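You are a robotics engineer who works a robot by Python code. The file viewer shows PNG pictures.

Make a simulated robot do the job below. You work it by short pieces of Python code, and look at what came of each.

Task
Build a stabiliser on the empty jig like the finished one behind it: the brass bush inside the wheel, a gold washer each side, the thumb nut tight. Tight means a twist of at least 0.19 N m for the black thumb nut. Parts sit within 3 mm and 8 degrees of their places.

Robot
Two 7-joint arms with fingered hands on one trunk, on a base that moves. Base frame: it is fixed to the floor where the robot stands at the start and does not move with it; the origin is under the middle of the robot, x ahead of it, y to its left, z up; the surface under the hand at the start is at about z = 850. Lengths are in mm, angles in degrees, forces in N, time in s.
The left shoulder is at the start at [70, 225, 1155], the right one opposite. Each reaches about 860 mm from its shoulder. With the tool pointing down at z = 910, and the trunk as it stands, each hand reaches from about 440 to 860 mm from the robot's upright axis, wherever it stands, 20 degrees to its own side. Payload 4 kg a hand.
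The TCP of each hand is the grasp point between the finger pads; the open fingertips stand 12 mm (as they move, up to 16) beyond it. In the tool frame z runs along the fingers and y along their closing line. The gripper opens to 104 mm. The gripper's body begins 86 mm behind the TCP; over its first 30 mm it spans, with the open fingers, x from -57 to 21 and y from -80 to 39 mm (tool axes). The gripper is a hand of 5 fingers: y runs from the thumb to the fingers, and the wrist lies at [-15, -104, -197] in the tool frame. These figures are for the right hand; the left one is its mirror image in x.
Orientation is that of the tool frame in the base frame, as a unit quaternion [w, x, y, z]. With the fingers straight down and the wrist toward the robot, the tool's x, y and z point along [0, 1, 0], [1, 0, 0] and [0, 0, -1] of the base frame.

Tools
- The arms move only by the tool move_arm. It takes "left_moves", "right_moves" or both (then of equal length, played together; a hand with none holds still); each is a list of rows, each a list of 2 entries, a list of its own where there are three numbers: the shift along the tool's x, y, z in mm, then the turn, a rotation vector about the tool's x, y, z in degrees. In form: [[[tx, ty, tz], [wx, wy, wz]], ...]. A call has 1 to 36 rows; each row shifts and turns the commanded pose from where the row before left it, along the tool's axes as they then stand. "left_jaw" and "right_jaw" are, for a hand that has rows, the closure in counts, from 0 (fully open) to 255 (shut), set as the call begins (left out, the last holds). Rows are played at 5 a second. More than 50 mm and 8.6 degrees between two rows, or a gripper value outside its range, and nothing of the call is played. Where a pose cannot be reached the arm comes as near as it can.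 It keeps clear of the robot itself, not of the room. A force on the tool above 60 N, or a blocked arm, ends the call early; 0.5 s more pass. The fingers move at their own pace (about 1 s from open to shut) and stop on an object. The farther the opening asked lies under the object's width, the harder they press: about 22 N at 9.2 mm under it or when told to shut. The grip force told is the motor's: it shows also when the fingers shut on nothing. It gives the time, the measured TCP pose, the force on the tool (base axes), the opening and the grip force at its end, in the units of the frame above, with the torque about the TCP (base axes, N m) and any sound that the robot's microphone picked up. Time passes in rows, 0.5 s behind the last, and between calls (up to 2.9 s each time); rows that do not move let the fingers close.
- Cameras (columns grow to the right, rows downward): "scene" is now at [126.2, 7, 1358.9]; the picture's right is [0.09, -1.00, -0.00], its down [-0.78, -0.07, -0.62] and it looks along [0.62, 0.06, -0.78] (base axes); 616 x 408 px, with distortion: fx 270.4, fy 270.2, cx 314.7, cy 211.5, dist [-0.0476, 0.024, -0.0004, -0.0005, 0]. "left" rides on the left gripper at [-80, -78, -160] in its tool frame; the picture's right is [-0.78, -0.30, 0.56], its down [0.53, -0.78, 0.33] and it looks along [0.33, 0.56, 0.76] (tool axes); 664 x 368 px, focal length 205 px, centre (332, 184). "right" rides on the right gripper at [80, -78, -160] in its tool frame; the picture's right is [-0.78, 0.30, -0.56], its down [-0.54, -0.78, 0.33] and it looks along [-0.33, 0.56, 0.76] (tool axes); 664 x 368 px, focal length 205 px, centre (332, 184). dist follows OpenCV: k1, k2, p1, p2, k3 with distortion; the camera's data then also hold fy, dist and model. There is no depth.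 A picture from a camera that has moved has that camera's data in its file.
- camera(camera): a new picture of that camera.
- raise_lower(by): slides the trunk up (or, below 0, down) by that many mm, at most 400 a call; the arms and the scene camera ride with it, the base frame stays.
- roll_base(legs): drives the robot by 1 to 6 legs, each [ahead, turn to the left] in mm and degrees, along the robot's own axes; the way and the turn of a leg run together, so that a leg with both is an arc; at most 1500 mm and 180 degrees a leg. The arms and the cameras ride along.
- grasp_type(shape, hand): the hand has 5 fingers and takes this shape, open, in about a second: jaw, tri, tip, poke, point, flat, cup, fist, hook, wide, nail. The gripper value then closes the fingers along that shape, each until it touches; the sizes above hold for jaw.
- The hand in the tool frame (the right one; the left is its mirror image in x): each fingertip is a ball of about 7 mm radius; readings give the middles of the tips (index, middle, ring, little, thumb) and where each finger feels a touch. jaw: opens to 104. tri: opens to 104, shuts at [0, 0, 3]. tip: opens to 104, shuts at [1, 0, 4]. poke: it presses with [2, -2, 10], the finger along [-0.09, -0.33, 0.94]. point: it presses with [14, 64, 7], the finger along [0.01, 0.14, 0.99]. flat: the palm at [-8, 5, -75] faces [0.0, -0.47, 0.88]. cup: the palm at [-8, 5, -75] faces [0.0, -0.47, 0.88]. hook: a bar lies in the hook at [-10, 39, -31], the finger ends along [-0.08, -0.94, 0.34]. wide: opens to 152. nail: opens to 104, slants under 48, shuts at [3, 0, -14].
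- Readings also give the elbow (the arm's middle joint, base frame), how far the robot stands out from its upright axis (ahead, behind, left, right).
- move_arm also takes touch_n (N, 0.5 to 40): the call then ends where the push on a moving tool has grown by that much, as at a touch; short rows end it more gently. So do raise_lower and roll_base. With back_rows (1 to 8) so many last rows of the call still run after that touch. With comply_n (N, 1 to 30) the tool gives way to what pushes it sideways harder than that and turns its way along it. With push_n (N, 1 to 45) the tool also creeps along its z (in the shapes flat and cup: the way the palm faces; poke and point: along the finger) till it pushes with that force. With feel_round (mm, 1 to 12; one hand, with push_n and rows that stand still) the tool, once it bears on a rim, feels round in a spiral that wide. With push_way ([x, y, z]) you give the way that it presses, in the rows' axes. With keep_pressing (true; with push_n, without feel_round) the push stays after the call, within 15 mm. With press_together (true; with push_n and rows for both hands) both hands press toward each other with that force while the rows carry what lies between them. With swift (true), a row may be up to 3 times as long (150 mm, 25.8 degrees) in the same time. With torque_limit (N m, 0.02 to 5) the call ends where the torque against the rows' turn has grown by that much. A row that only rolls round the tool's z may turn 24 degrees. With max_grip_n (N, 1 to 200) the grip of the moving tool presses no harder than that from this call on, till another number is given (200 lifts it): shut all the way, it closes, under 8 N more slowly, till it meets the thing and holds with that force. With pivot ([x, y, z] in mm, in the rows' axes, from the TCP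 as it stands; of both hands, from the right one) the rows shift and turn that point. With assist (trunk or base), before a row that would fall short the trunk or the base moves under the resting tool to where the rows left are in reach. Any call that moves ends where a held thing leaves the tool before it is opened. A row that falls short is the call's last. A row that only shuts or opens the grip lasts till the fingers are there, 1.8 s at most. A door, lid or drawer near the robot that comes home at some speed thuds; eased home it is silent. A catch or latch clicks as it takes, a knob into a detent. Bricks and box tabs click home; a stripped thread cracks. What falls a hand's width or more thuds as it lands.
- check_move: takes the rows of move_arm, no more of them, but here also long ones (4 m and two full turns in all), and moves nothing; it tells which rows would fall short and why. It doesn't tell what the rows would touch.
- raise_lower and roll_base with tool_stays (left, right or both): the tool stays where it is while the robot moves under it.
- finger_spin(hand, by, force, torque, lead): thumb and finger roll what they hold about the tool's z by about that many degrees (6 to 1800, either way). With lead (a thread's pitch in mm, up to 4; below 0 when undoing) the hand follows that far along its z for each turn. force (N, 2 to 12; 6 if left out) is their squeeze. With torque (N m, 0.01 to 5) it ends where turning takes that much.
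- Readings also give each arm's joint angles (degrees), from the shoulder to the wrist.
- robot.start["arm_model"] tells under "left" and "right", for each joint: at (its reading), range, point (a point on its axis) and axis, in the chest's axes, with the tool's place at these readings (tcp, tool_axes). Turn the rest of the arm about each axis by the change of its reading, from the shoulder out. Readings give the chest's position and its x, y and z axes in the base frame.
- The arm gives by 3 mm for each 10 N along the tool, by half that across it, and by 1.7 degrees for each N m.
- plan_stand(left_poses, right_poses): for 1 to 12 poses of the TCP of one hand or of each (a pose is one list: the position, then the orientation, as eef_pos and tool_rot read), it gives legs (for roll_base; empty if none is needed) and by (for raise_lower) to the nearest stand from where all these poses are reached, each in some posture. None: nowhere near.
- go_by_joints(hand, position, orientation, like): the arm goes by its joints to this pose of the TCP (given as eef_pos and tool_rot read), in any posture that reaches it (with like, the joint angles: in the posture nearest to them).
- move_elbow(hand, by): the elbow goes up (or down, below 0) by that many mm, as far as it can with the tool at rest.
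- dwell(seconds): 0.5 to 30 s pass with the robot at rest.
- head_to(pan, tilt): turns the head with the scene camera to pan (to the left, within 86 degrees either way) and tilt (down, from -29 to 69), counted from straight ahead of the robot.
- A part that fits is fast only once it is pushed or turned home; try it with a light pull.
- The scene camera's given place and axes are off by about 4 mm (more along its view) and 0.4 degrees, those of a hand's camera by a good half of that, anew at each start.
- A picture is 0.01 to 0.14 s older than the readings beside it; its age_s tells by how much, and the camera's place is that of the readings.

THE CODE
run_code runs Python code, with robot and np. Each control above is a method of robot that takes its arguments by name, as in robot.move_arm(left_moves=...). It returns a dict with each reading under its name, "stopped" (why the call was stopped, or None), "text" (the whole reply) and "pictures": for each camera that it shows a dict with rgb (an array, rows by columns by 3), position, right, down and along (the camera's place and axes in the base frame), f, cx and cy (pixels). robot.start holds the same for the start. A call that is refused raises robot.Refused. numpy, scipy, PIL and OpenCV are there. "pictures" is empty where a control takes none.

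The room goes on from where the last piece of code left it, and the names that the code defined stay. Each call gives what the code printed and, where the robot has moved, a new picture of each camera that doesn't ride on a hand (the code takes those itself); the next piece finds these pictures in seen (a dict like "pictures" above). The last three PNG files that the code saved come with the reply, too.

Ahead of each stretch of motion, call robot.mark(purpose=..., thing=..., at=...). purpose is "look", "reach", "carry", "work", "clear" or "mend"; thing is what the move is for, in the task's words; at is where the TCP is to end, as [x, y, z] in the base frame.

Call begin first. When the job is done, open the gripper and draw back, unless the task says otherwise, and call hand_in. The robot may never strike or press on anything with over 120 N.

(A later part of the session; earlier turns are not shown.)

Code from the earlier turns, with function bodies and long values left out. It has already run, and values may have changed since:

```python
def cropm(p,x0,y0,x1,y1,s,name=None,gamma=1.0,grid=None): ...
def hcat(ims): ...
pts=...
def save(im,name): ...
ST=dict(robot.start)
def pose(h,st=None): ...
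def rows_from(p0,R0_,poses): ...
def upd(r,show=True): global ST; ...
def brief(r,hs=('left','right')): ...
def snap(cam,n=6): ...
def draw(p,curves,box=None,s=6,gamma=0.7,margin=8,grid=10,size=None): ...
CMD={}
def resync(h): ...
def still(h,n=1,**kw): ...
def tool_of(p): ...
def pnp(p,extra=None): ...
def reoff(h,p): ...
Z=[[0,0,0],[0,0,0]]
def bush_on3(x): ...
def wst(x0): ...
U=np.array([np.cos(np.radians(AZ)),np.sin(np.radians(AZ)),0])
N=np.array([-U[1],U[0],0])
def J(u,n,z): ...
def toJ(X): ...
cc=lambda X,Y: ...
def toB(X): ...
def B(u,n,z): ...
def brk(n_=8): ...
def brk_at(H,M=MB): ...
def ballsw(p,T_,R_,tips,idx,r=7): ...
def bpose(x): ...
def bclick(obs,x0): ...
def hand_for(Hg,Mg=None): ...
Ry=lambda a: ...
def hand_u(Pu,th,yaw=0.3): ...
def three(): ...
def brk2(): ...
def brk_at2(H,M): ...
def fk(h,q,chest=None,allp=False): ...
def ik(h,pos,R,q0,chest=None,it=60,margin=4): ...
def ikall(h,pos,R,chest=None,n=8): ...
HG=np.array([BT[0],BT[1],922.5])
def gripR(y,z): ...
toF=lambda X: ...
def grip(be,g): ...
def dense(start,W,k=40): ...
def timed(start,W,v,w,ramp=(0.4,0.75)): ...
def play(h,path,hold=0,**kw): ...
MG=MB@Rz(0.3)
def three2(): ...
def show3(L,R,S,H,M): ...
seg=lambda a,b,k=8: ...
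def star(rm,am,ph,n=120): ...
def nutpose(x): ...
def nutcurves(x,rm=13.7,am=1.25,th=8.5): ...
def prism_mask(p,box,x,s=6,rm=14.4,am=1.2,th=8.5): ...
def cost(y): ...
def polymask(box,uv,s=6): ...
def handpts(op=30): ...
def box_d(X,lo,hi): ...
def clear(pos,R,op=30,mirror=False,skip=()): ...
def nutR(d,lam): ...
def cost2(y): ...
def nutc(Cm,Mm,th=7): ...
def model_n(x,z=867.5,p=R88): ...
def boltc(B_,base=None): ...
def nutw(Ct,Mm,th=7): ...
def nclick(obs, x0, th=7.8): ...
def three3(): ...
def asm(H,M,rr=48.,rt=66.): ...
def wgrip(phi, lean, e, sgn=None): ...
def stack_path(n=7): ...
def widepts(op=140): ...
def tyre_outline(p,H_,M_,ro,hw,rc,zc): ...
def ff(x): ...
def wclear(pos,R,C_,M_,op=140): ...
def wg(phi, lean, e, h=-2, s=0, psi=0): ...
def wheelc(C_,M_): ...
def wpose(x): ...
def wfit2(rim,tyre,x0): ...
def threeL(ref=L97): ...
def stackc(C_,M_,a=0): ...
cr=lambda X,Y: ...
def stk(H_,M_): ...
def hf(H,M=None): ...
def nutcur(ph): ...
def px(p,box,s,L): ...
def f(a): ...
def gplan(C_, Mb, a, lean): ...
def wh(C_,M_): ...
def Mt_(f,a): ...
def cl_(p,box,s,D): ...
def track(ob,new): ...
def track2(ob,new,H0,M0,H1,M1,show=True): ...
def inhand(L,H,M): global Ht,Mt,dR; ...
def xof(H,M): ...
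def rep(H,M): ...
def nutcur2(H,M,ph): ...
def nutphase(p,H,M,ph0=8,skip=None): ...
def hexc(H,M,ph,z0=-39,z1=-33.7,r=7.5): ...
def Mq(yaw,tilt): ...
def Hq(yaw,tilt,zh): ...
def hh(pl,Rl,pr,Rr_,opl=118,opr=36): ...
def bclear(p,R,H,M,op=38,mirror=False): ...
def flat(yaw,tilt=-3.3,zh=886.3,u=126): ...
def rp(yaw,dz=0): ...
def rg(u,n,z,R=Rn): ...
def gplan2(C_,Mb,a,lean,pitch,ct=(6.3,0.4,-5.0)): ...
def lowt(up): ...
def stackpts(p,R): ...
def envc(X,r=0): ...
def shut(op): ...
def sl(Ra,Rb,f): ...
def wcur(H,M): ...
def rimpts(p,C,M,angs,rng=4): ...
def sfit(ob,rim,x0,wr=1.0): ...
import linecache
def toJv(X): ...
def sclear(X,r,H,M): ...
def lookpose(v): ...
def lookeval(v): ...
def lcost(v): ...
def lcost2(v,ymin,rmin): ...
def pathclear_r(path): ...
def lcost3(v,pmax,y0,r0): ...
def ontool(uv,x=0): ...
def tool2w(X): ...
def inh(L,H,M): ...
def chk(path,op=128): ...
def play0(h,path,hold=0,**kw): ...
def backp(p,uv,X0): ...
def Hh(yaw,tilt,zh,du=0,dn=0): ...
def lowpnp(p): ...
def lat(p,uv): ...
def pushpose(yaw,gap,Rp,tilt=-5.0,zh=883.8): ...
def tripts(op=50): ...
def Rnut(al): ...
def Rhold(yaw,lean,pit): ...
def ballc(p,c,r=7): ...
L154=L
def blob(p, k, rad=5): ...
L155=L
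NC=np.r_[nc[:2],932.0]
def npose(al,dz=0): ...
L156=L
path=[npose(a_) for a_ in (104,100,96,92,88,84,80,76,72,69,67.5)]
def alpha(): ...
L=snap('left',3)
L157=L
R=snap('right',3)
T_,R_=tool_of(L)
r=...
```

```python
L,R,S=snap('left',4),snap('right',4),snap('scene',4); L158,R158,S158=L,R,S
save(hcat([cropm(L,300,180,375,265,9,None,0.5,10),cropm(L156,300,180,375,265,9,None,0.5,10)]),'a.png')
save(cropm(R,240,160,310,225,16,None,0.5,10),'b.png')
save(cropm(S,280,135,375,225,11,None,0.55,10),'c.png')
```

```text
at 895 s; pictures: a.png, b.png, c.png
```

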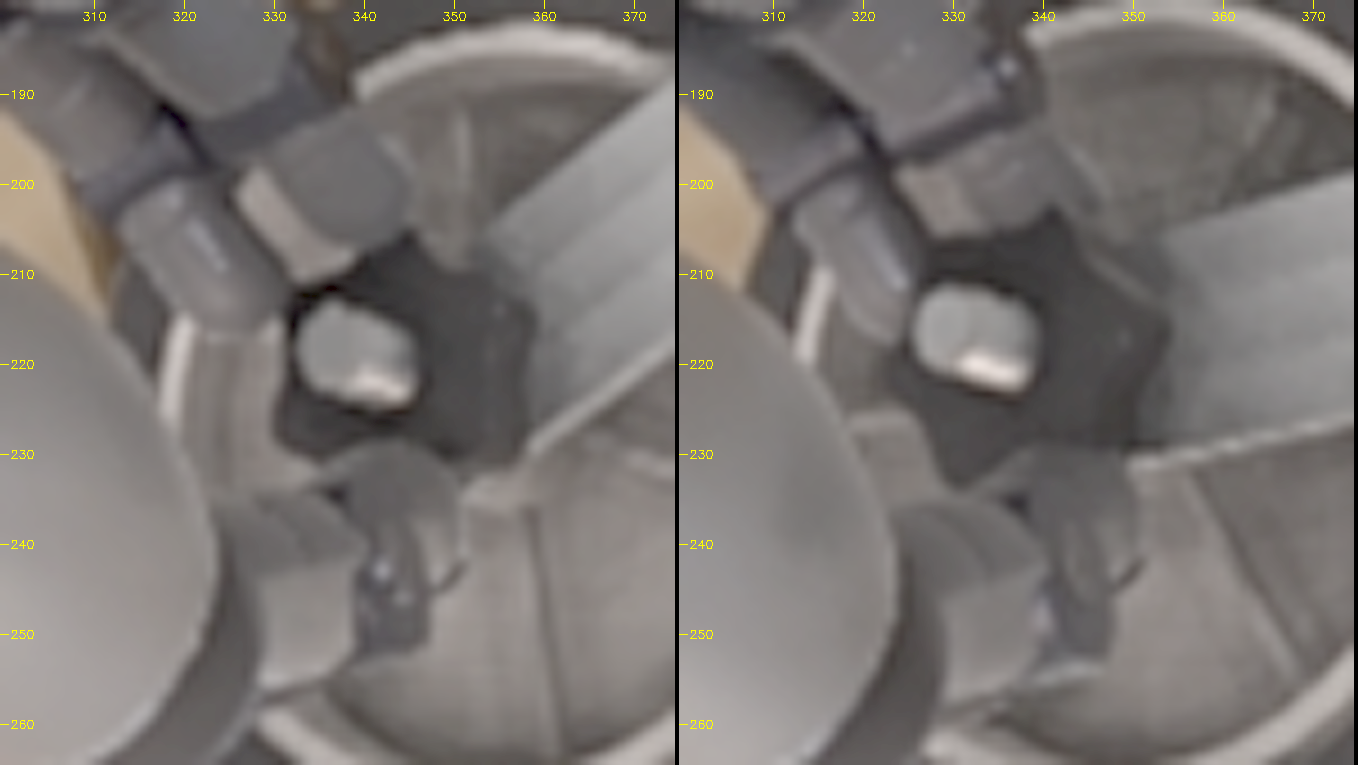

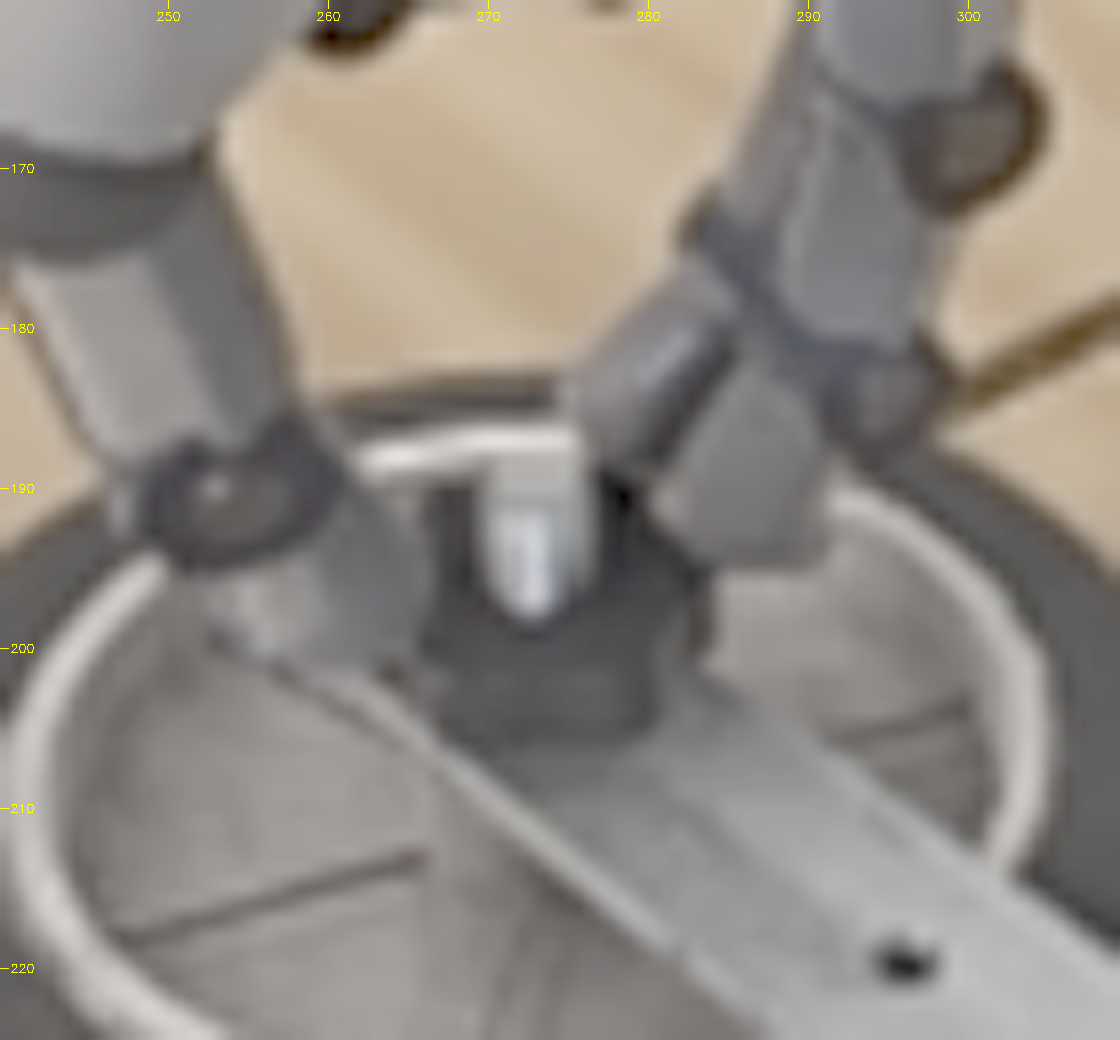

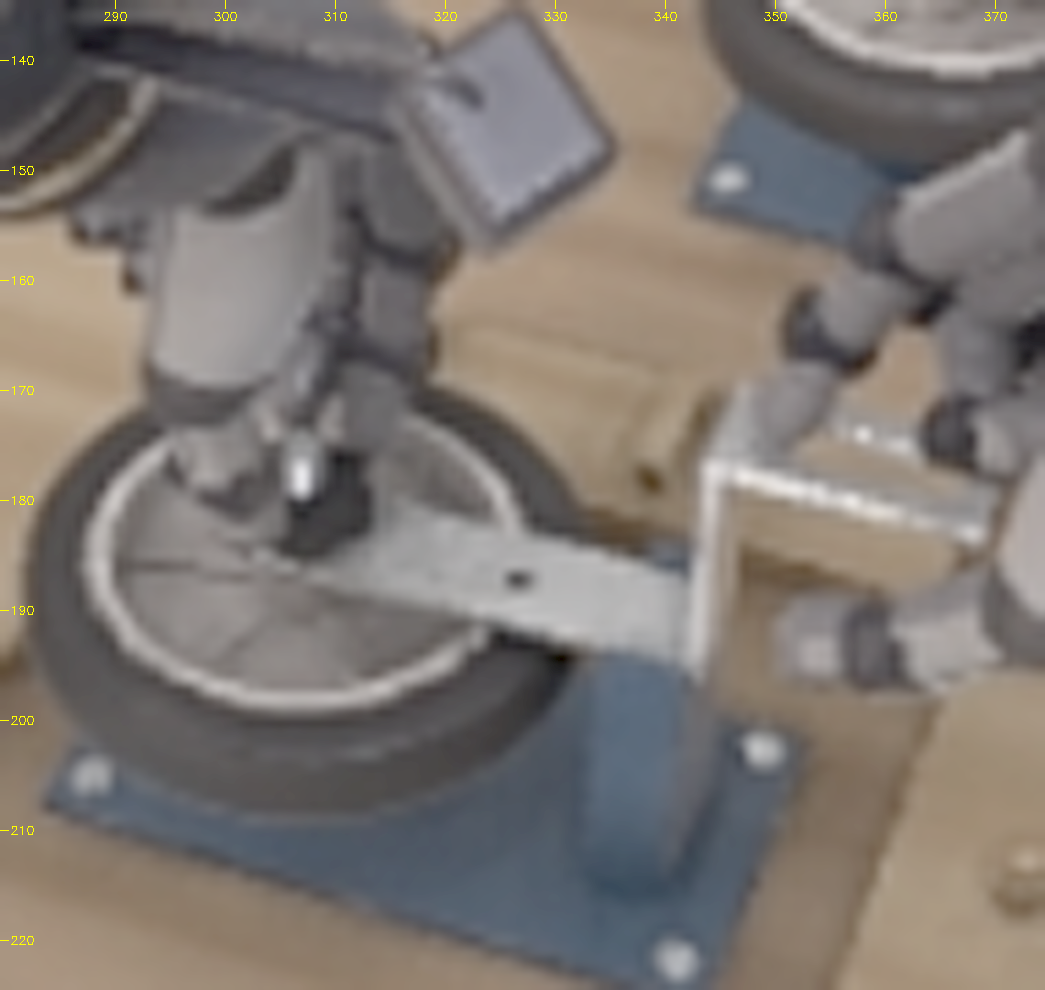

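```python
for p in (L156,L158):
    for k,rad in (('jig s4',7),('m s2',3)):
        try: pts[k].append((p,*blob(p,k,rad)))
        except Exception as e: print('no',k)
    pnp(p); print(toJ(tool_of(p)[0]))
def nutc(ph,c=(-2,0.9)): return [HG+(star(14.2,1.2,ph,90)+[c[0],c[1],10.5])@MG.T]
save(np.vstack([hcat([draw(p,nutc(ph_),box=bx,s=8,gamma=0.4,grid=None) for ph_ in phs]) for p,bx,phs in ((L156,(318,197,358,240),(5,-2,-10,-20)),(L158,(323,197,363,240),(-5,-15,-25,-35)))]),'a.png')
```

```text
jig s4 [0.5 0.8] 72; m s2 [0.1 0.3] 17; pnp n 2 [0.64, -0.08, -0.03, -0.0, -0.02, -0.01] rms px 0.05
[ -1.25  -0.19 933.67]
jig s4 [ 0.6 -0.5] 61; m s2 [ 0.7 -0.5] 15; pnp n 2 [0.06, 0.62, 0.15, 0.03, -0.01, 0.05] rms px 0.14
[ -2.01   0.66 941.94]
at 895 s; pictures: a.png
```

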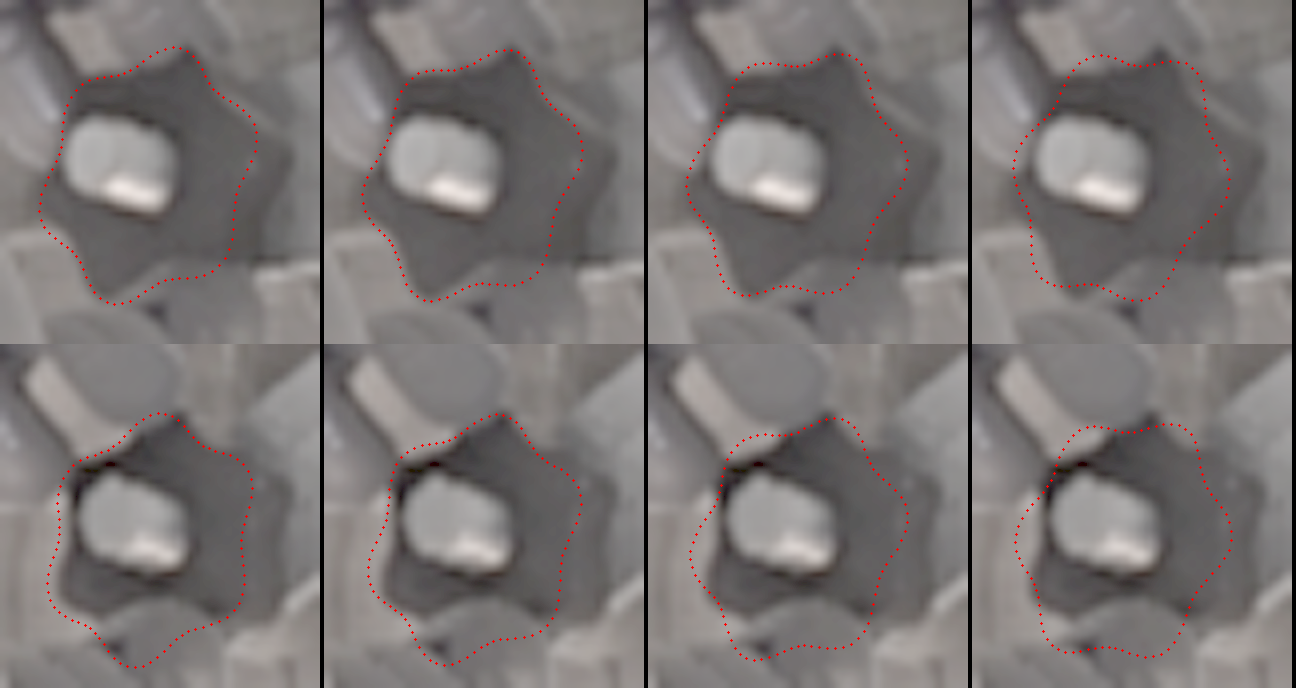

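```python
resync('right'); p0,R0=CMD['right']
r=play0('right',[(p0+0.5*U,R0)],hold=3)
print('left',ST['left_force'],ST['left_eef_pos'])
r=still('left',2,left_jaw=150,max_grip_n=30); resync('left')
L=snap('left',3); L159=L
for k,rad in (('jig s4',7),('m s2',3)):
    try: pts[k].append((L,*blob(L,k,rad)))
    except Exception as e: print('no',k)
pnp(L); T_,R_=tool_of(L); print('tool',toJ(T_),'right',ST['right_force'],ST['right_eef_pos'])
ph=nutphase(L,HG,MG,-10)
save(draw(L,nutc(ph[2],ph[:2]),box=(300,180,375,265),s=11,gamma=0.5),'a.png')
```

```text
stopped: None
t: 899.2 | right joints allow a turn about the tool's z of: [360.0, -130.0]
right pos [443.5 -32.5 982.7] rot [ 34.44 -16.06  14.82] F [0.5, -1.6, 4.2] T [-0.11, -0.01, 0.01] w 32.8 gf 0.0 tip
   tips [[-0.2, 23.1, 4.6], [-7.5, -2.7, -46.4], [-24.7, -7.1, -55.0], [-36.9, -7.6, -62.1], [0.0, -22.7, 2.3]] q [92.2, 50.2, -106.3, 126.0, -161.9, 38.0, -67.6]
    right_mean force: [-0.8, -2.94, 7.99]
left [1.6, 0.8, 9.0] [493.4, 69.6, 942.1]
stopped: None
t: 901.8 | left joints allow a turn about the tool's z of: [190.0, -160.0]
left pos [494.6  70.4 945.1] rot [  0.08  -0.57 -21.76] F [-0.3, 0.5, 0.1] T [0.01, 0.0, 0.01] w 40.2 gf 0.1 tri
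   tips [[-8.6, 28.3, 4.2], [7.8, 27.8, 3.6], [25.5, -7.1, -56.2], [36.1, -8.8, -62.0], [1.4, -29.6, 3.0]] q [70.2, 34.3, -69.1, 106.6, 50.0, -76.7, 45.8]
    left_mean force: [-0.2, 0.22, 1.04]
jig s4 [1.9 0.5] 60; m s2 [ 0.5 -0.2] 15; pnp n 2 [1.48, 0.4, -0.28, 0.02, -0.01, 0.02] rms px 0.13
tool [ -2.1    1.54 944.71] right [-1.4, -5.9, 9.5] [445.9, -33.6, 983.9]
[-0.91  0.9  -2.17 14.26] rms 0.247 1483
at 904 s; pictures: scene, a.png
```

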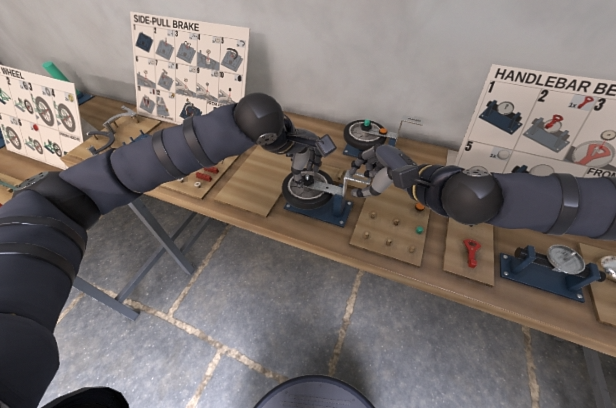

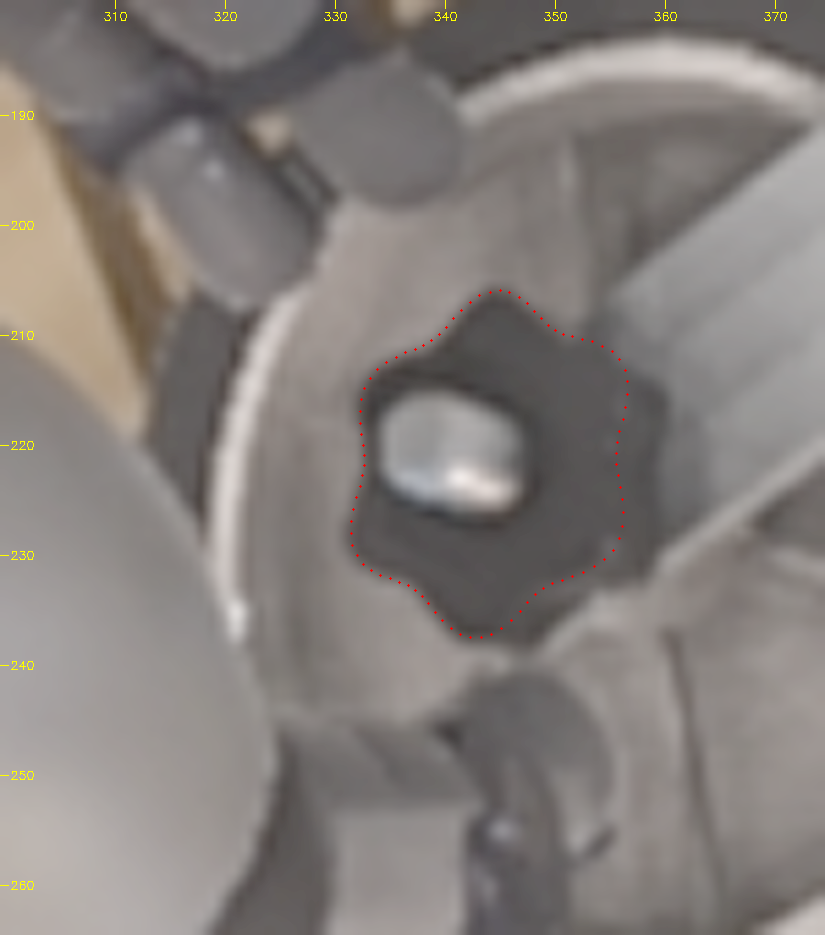

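```python
p0,R0=CMD['right']
r=play0('right',[(p0+0.3*U+[0,0,1.6],R0),(p0+0.5*U+[0,0,2.8],R0)],hold=2)
reoff('left',L159)
NC=J(-0.9,0.7,930.0)
g=npose(102)
path=timed(CMD['left'],[npose(98,7),g],4,5,ramp=(0.3,0.6))
robot.mark(purpose="reach",thing="black thumb nut",at=[float(x) for x in g[0]])
r=play0('left',path,touch_n=3); print('right',ST['right_force'],ST.get('right_touch'))
L,R=snap('left',3),snap('right',3); L160,R160=L,R
for k,rad in (('jig s4',7),('m s2',3)):
    try: pts[k].append((L,*blob(L,k,rad)))
    except Exception as e: print('no',k)
pnp(L); T_,R_=tool_of(L); print('tool',toJ(T_),'want',toJ(g[0]))
ph=nutphase(L,HG,MG,-3)
save(draw(L,nutc(ph[2],ph[:2]),box=(300,180,375,265),s=11,gamma=0.5),'a.png'); save(cropm(R,240,160,350,240,11,None,0.5,10),'b.png')
```

```text
stopped: None
t: 908.8 | right joints allow a turn about the tool's z of: [310.0, -130.0]
right pos [445.5 -33.6 983.7] rot [ 34.51 -15.81  14.73] F [-1.0, -3.7, 7.7] T [0.16, -0.27, -0.16] w 32.6 gf 0.0 tip
   tips [[-0.2, 23.1, 4.6], [-7.5, -2.7, -46.4], [-24.7, -7.1, -55.0], [-36.9, -7.6, -62.1], [0.0, -22.7, 2.3]] q [90.3, 50.7, -103.8, 126.1, -160.2, 38.4, -70.2]
    right_mean force: [0.28, -1.91, 5.4]
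    right_touch: [[-5.3, 24.2, 11.8], -, -, -, -]
tool [494.81  69.7  944.71] reading [494.6  71.  944.7] rot err [ 0.09 -0.01 -0.15]
stopped: None
t: 911.1 | left joints allow a turn about the tool's z of: [210.0, -140.0]
left pos [491.7  69.8 919.9] rot [ 0.    0.32 -4.46] F [-0.7, -0.5, 0.1] T [-0.02, 0.0, -0.01] w 40.2 gf 0.1 tri
   tips [[-8.6, 28.3, 4.2], [7.8, 27.8, 3.6], [25.5, -7.1, -56.2], [36.1, -8.8, -62.0], [1.4, -29.6, 3.0]] q [67.5, 30.1, -70.5, 106.7, 40.0, -86.8, 64.0]
right [-0.7, -3.8, 8.3] [[-5.2, 23.6, 11.3], None, None, None, None]
jig s4 [0.9 0.6] 78; m s2 [0.6 0.1] 17; pnp n 2 [0.55, 0.23, 0.13, 0.01, -0.03, 0.03] rms px 0.09
tool [ -1.24  -0.27 919.79] want [ -1.21   0.23 930.  ]
[-0.75  1.3  -1.6  14.76] rms 0.256 1036
at 916 s; pictures: scene, a.png, b.png
```

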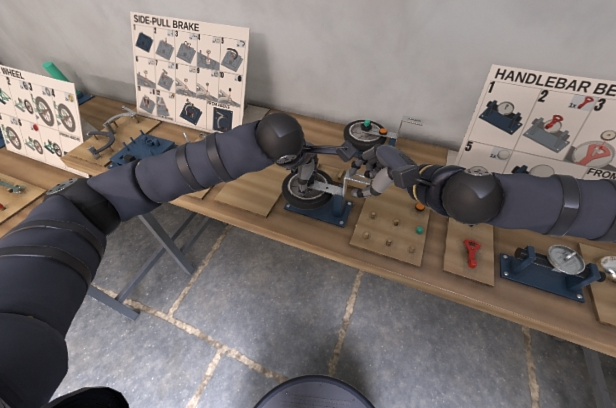

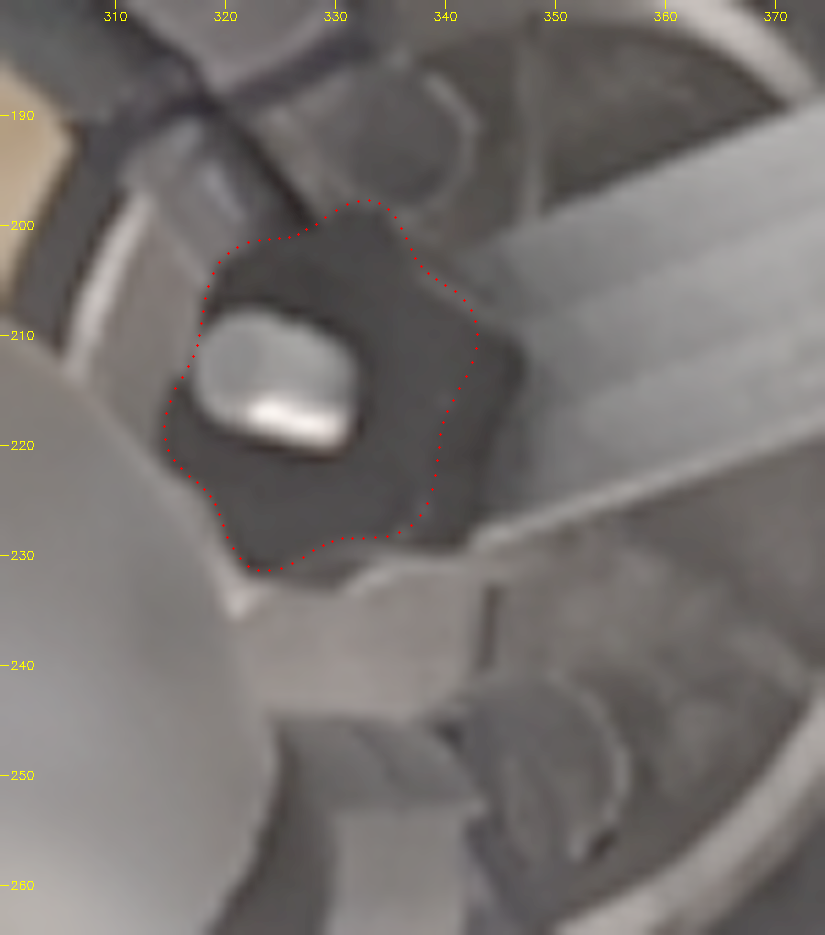

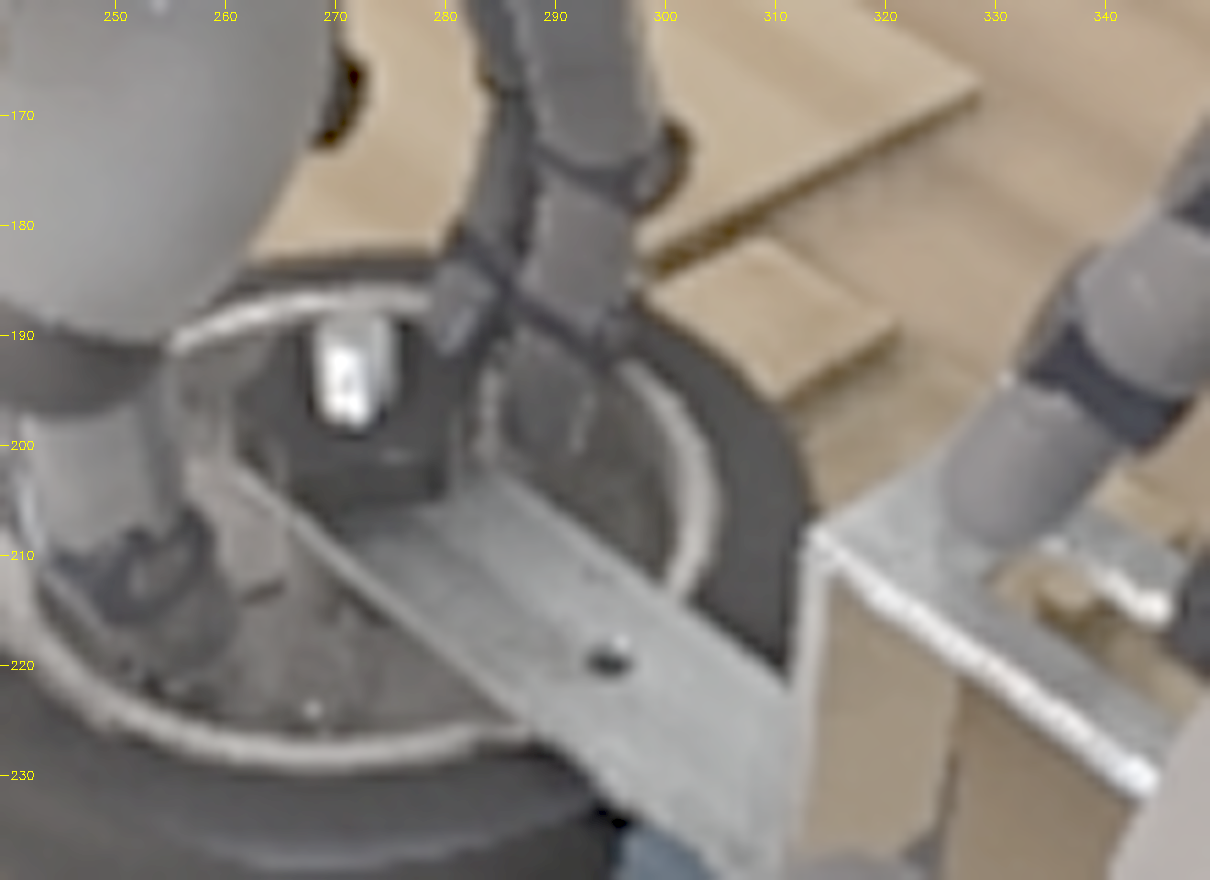

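```python
reoff('left',L160)
NC=J(-0.8,0.9,930.0); g=npose(102)
pL=timed(CMD['left'],[g],4,5,ramp=(0.4,0.8)); p0,R0=CMD['right']
pR=[(p0+(np.array([0,0,5.5])-0.5*U)*f,R0) for f in np.linspace(0,1,len(pL)+1)[1:]]
r=upd(robot.move_arm(left_moves=rows_from(*CMD['left'],pL)+[Z]*2,right_moves=rows_from(*CMD['right'],pR)+[Z]*2)); print(r['stopped']); brief(r)
CMD['left']=pL[-1]; CMD['right']=pR[-1]
L,R=snap('left',3),snap('right',3); L161,R161=L,R
for k,rad in (('jig s4',7),('m s2',3)):
    try: pts[k].append((L,*blob(L,k,rad)))
    except Exception as e: print('no',k)
pnp(L); T_,R_=tool_of(L); print('tool',toJ(T_),'want',toJ(g[0]))
ph=nutphase(L,HG,MG,-3)
save(draw(L,nutc(ph[2],ph[:2]),box=(300,180,375,265),s=11,gamma=0.5),'a.png'); save(cropm(R,240,160,350,240,11,None,0.5,10),'b.png')
```

```text
tool [492.83  69.37 919.79] reading [491.7  69.8 919.9] rot err [ 0.11  0.33 -0.59]
None
t: 921.6 | left joints allow a turn about the tool's z of: [200.0, -130.0] | right joints allow a turn about the tool's z of: [320.0, -130.0]
left pos [493.4  69.6 930.6] rot [ 0.    0.32 -4.46] F [0.1, -0.1, -0.6] T [-0.01, -0.01, -0.03] w 40.2 gf 0.0 tri
   tips [[-8.6, 28.3, 4.2], [7.8, 27.8, 3.6], [25.5, -7.1, -56.2], [36.1, -8.8, -62.0], [1.4, -29.6, 3.0]] q [68.4, 30.0, -69.8, 106.9, 41.0, -87.9, 63.7]
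    left_mean force: [0.07, -0.09, -0.1]
right pos [445.3 -31.  987.8] rot [ 34.42 -15.39  14.64] F [0.1, 0.7, -0.7] T [0.0, 0.0, 0.0] w 31.7 gf 0.1 tip
   tips [[-0.4, 22.4, 3.7], [-9.6, -4.5, -47.2], [-24.7, -7.1, -55.0], [-36.9, -7.6, -62.1], [0.0, -22.7, 2.3]] q [91.2, 50.5, -103.9, 126.3, -158.6, 38.6, -70.7]
    right_mean force: [-0.2, 0.02, 0.41]
jig s4 [2.3 1.9] 74; m s2 [1.  0.5] 17; pnp n 2 [2.04, 0.4, 0.06, 0.02, -0.04, 0.02] rms px 0.06
tool [ -1.99   0.25 930.27] want [ -1.11   0.43 930.  ]
[-1.36  1.12  1.37 14.18] rms 0.317 1343
at 922 s; pictures: scene, a.png, b.png
```

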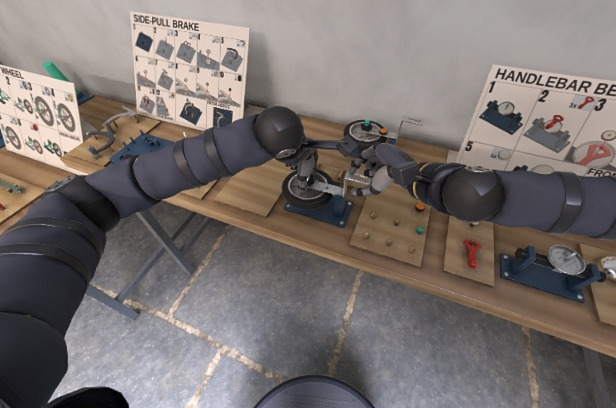

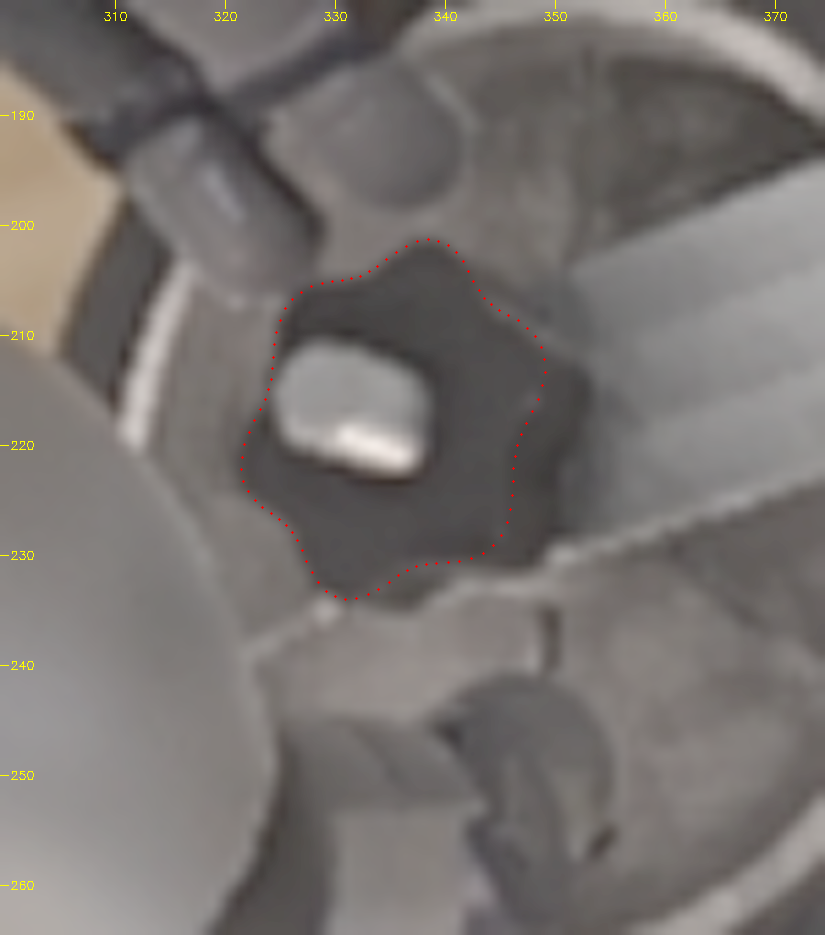

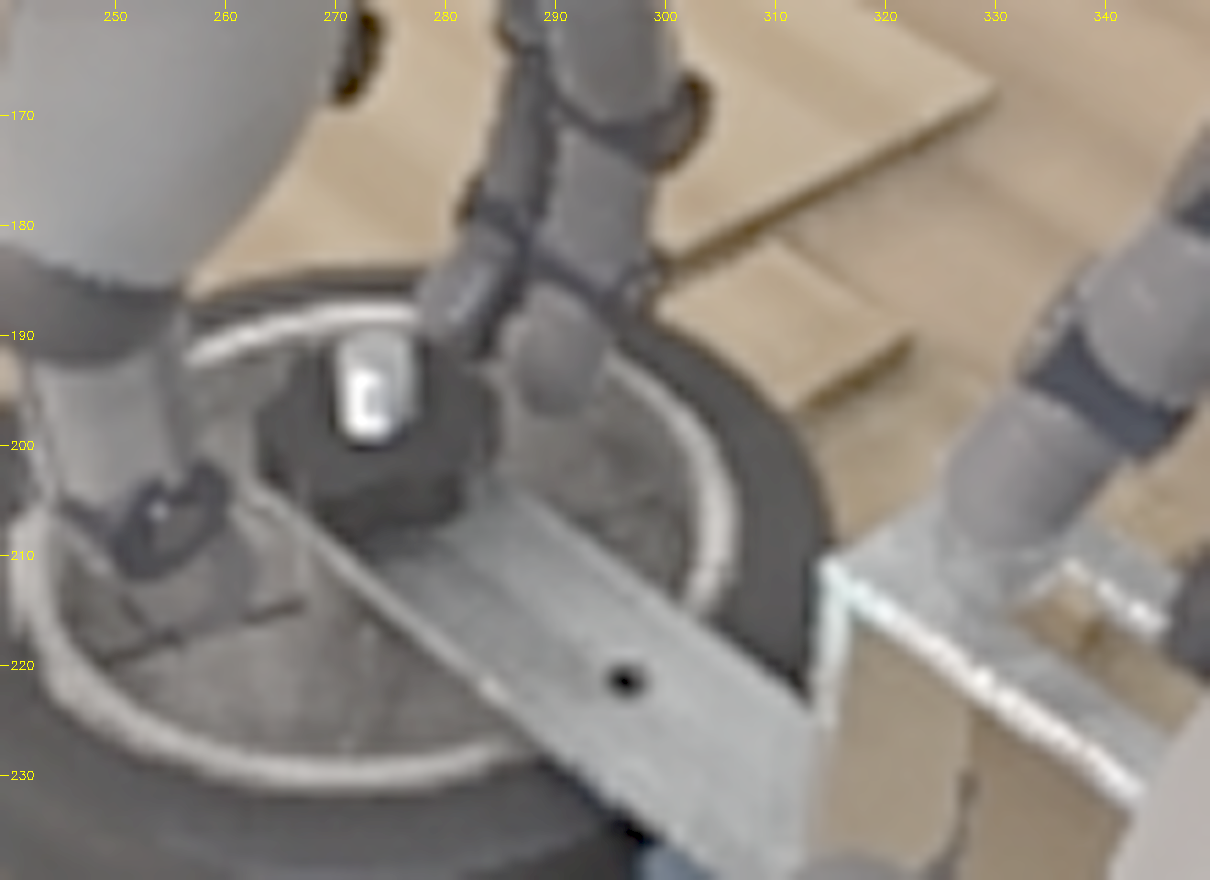

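```python
reoff('left',L161)
NC=J(-1.1,1.0,930.3); g=npose(102); print(toJ(g[0])-toJ(CMD['left'][0]))
def tq(n=4):
    o=[]
    for i in range(n):
        upd(robot.dwell(seconds=0.5)); o.append(list(ST['left_ft_torque'])+list(ST['left_force']))
    o=np.array(o); print('Tz',o[:,2],'mean T',o[:,:3].mean(0).round(3),'F',o[:,3:].mean(0).round(1),'Fz',o[:,5],'w',ST['left_grip_width'],'gf',ST['left_grip_force'],'z',ST['left_eef_pos'][2],'alpha',round(alpha(),1),'rightF',ST['right_force']); return o[:,2].mean()
robot.mark(purpose="work",thing="black thumb nut",at=[float(x) for x in g[0]])
r=play0('left',[g],hold=3,left_jaw=218,max_grip_n=12)
L=snap('left',3); L162=L
for k,rad in (('jig s4',7),('m s2',3)):
    try: pts[k].append((L,*blob(L,k,rad)))
    except Exception as e: print('no',k)
pnp(L); T_,R_=tool_of(L); print('tool',toJ(T_),'want',toJ(g[0]))
save(draw(L,nutc(0,(-1.1,1)),box=(300,180,375,265),s=11,gamma=0.5),'a.png')
```

```text
tool [493.54  69.94 930.27] reading [493.4  69.6 930.6] rot err [ 0.14  0.47 -0.59]
[0.58 0.28 0.03]
stopped: None
t: 923.3 | left joints allow a turn about the tool's z of: [200.0, -130.0]
left pos [491.8  68.3 933.8] rot [ 0.    0.32 -4.46] F [-1.7, -1.3, 2.8] T [-0.03, 0.03, 0.03] w 20.6 gf 12.0 tri
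   tips [[-10.1, 17.0, 4.5], [10.4, 17.1, 3.4], [24.5, -5.6, -63.8], [36.7, -6.8, -69.3], [-1.2, -15.9, 1.5]] q [68.6, 29.8, -69.7, 106.9, 41.2, -88.2, 63.7]
    left_mean force: [-1.97, -0.34, 3.52]
jig s4 [1.1 2.5] 73; m s2 [0.5 1.2] 17; pnp n 2 [1.9, -0.47, 0.27, -0.02, -0.06, -0.0] rms px 0.07
tool [ -0.71  -0.23 932.18] want [ -1.41   0.53 930.3 ]
at 926 s; pictures: scene, a.png
```

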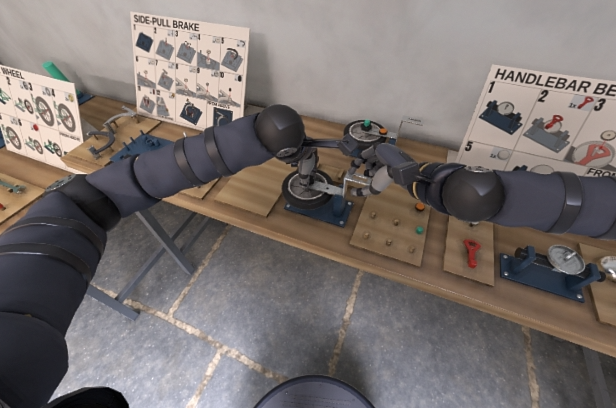

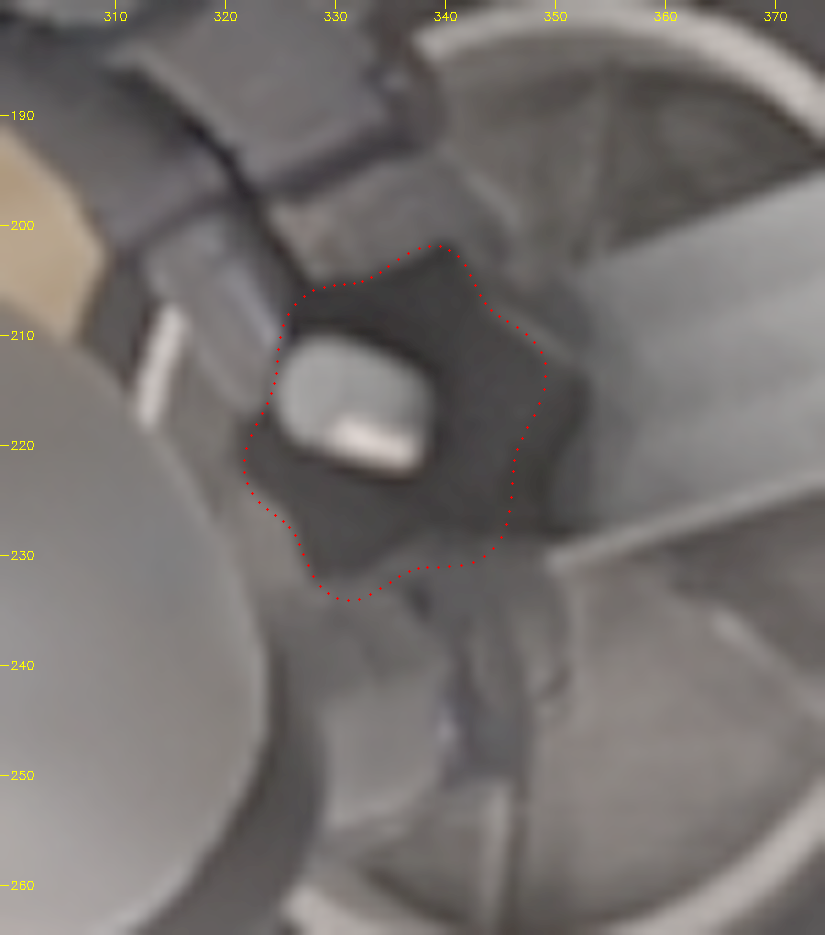

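```python
t0_=tq(3)
r=play0('left',[npose(a_) for a_ in (101,99,97,95,93,91,90)])
t1_=tq(4)
L=snap('left',3); L163=L
for k,rad in (('jig s4',7),('m s2',3)):
    try: pts[k].append((L,*blob(L,k,rad)))
    except Exception as e: print('no',k)
pnp(L); T_,R_=tool_of(L); print('tool',toJ(T_))
save(hcat([draw(L,nutc(p_,(-1.1,1)),box=(310,190,365,250),s=10,gamma=0.5) for p_ in (0,-12)]),'a.png')
```

```text
Tz [0.01 0.01 0.01] mean T [0.02 0.   0.01] F [-1.2 -0.6  4.4] Fz [2.7 3.2 7.3] w 16.3 gf 3.8 z 933.6 alpha 101.6 rightF [0.5, -0.2, -0.5]
stopped: None
t: 934.2 | left joints allow a turn about the tool's z of: [190.0, -140.0]
left pos [493.2  69.5 932.5] rot [  0.16   0.49 -16.26] F [-0.2, -0.7, 4.0] T [0.07, 0.06, 0.03] w 17.2 gf 4.7 tri
   tips [[-8.9, 17.4, 5.6], [8.9, 16.4, 3.0], [24.1, -7.2, -60.4], [36.8, -6.8, -65.6], [-1.6, -17.6, 3.0]] q [69.1, 32.8, -69.8, 106.6, 46.5, -80.0, 51.9]
    left_touch: [[-7.5, 13.9, 5.4], [6.6, 13.4, 3.7], -, -, [-0.9, -14.6, 2.2]]
Tz [ 0.23 -0.05  0.17  0.19] mean T [ 0.03 -0.19  0.14] F [0.4 0.1 8.6] Fz [8.1 7.6 9.1 9.7] w 16.1 gf 3.1 z 933.2 alpha 89.8 rightF [-0.3, 0.1, 0.3]
jig s4 [1.7 1.7] 66; m s2 [0.5 0.7] 16; pnp n 2 [1.88, -0.22, 0.09, -0.01, -0.04, -0.0] rms px 0.07
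tool [ -1.02  -0.06 933.66]
at 941 s; pictures: scene, a.png
```

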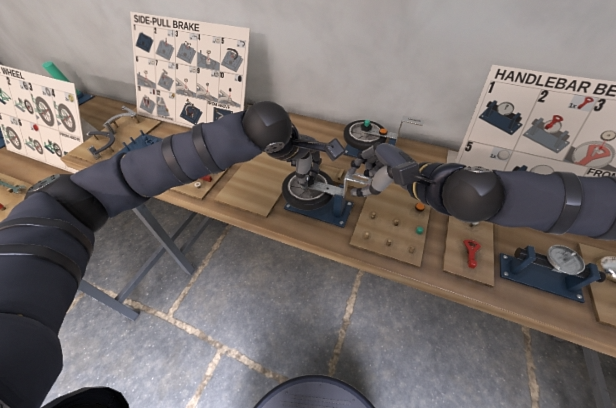

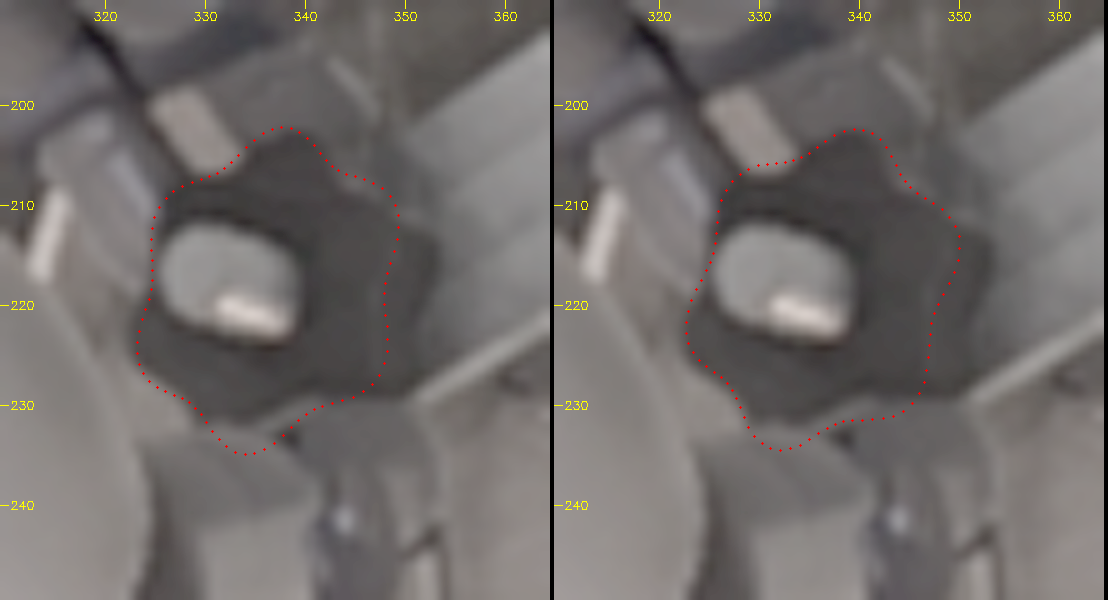

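```python
fr=[]
for i in range(5):
    r=upd(robot.dwell(seconds=0.5)); print(ST['t'],ST['left_ft_torque'],ST['left_force'],ST.get('left_mean force'),ST['left_grip_width'],ST['left_grip_force'],ST['left_eef_pos'],[ST['left_fingertips'][j] for j in (0,1,4)],[l for l in r['text'].split('\n') if 'touch' in l or 'sound' in l])
    fr.append(robot.camera(camera='left')['pictures']['left'])
save(hcat([cropm(p,312,190,362,255,5,None,0.5,None) for p in fr]),'a.png')
```

```text
944.7 [0.03, 0.12, 0.0] [0.7, -0.8, 3.8] [0.64, -0.09, 6.65] 17.0 2.5 [493.0, 68.5, 934.0] [[-9.3, 15.5, 4.5], [9.1, 15.2, 3.7], [-1.6, -18.9, 2.9]] []
946.5 [0.03, 0.15, 0.03] [0.5, 0.1, 2.7] [0.9, 0.06, 6.01] 15.1 0.1 [492.9, 68.5, 933.1] [[-8.2, 15.8, 4.8], [9.8, 14.7, 2.4], [-1.8, -18.4, 4.0]] []
948.2 [0.04, -0.35, 0.2] [-0.4, 1.2, 9.9] [0.65, -0.12, 6.8] 13.5 1.7 [493.1, 68.6, 933.7] [[-10.2, 15.5, 5.0], [8.7, 14.2, 3.8], [-1.8, -18.4, 4.0]] ['left_touch: [[-9.0, 14.1, 5.2], [7.4, 12.1, 3.7], -, -, [-2.7, -16.3, 3.4]]']
950.0 [0.04, 0.09, 0.02] [0.5, -0.3, 4.5] [1.14, -0.31, 7.26] 15.6 0.5 [492.5, 68.5, 934.4] [[-10.2, 15.5, 5.0], [8.3, 15.1, 4.8], [-2.0, -18.6, 4.6]] ['left_touch: [[-8.9, 13.9, 4.9], [6.7, 12.0, 4.2], -, -, [-1.1, -15.6, 4.1]]']
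951.8 [0.07, -0.2, 0.13] [1.4, -0.3, 8.6] [0.69, 0.19, 6.41] 16.7 3.0 [492.7, 68.6, 934.0] [[-9.0, 16.1, 4.9], [8.3, 15.1, 4.8], [-2.0, -18.6, 4.6]] ['left_touch: [[-8.1, 13.8, 4.4], [7.1, 12.4, 4.7], -, -, [-1.8, -16.1, 2.9]]']
at 953 s; pictures: scene, a.png
```

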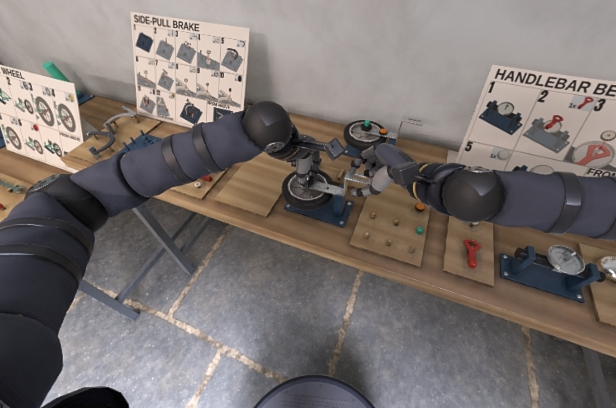

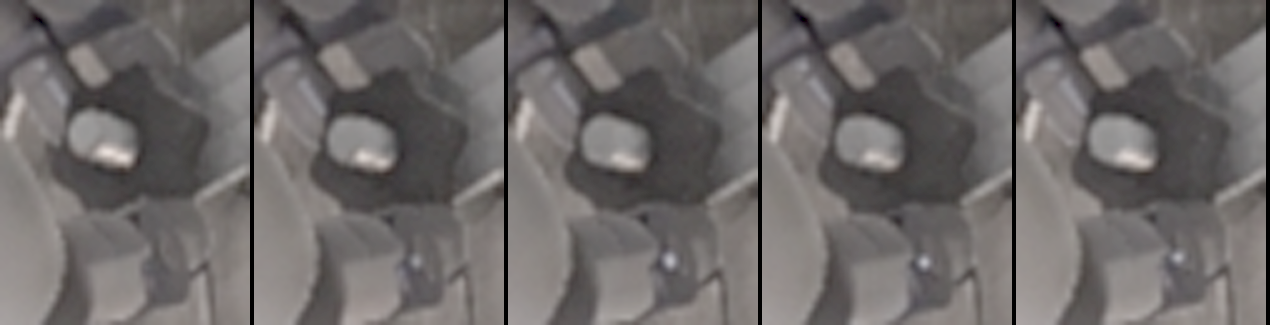

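```python
NC=J(-1.1,1.0,931.0)
r=play0('left',[npose(91),npose(95),npose(101),npose(104)],left_jaw=150)
L=snap('left',3); L164=L
for k,rad in (('jig s4',7),('m s2',3)):
    try: pts[k].append((L,*blob(L,k,rad)))
    except Exception as e: print('no',k)
pnp(L); reoff('left',L); print(toJ(CMD['left'][0]))
ph=nutphase(L,HG,MG,-3)
save(draw(L,nutc(ph[2],ph[:2]),box=(300,180,375,265),s=11,gamma=0.5),'a.png')
```

```text
stopped: None
t: 958.2 | left joints allow a turn about the tool's z of: [210.0, -120.0]
left pos [494.3  68.4 929.7] rot [ 0.08  0.57 -2.11] F [0.0, 0.7, 0.1] T [-0.01, -0.01, 0.0] w 42.2 gf 0.1 tri
   tips [[-8.4, 29.0, 3.8], [9.1, 29.5, 3.8], [25.3, -6.5, -56.7], [36.2, -8.4, -61.7], [0.2, -30.8, 3.6]] q [68.6, 29.2, -70.1, 106.5, 40.2, -89.5, 66.0]
jig s4 [1.6 1. ] 73; m s2 [0.9 0.1] 17; pnp n 2 [1.1, 0.51, 0.07, 0.02, -0.04, 0.04] rms px 0.09
tool [494.2   68.84 930.13] reading [494.3  68.4 929.7] rot err [ 0.22  0.45 -0.18]
[ -1.11   1.19 930.13]
[-0.72  0.59 -6.76 14.36] rms 0.255 1313
at 958 s; pictures: scene, a.png
```

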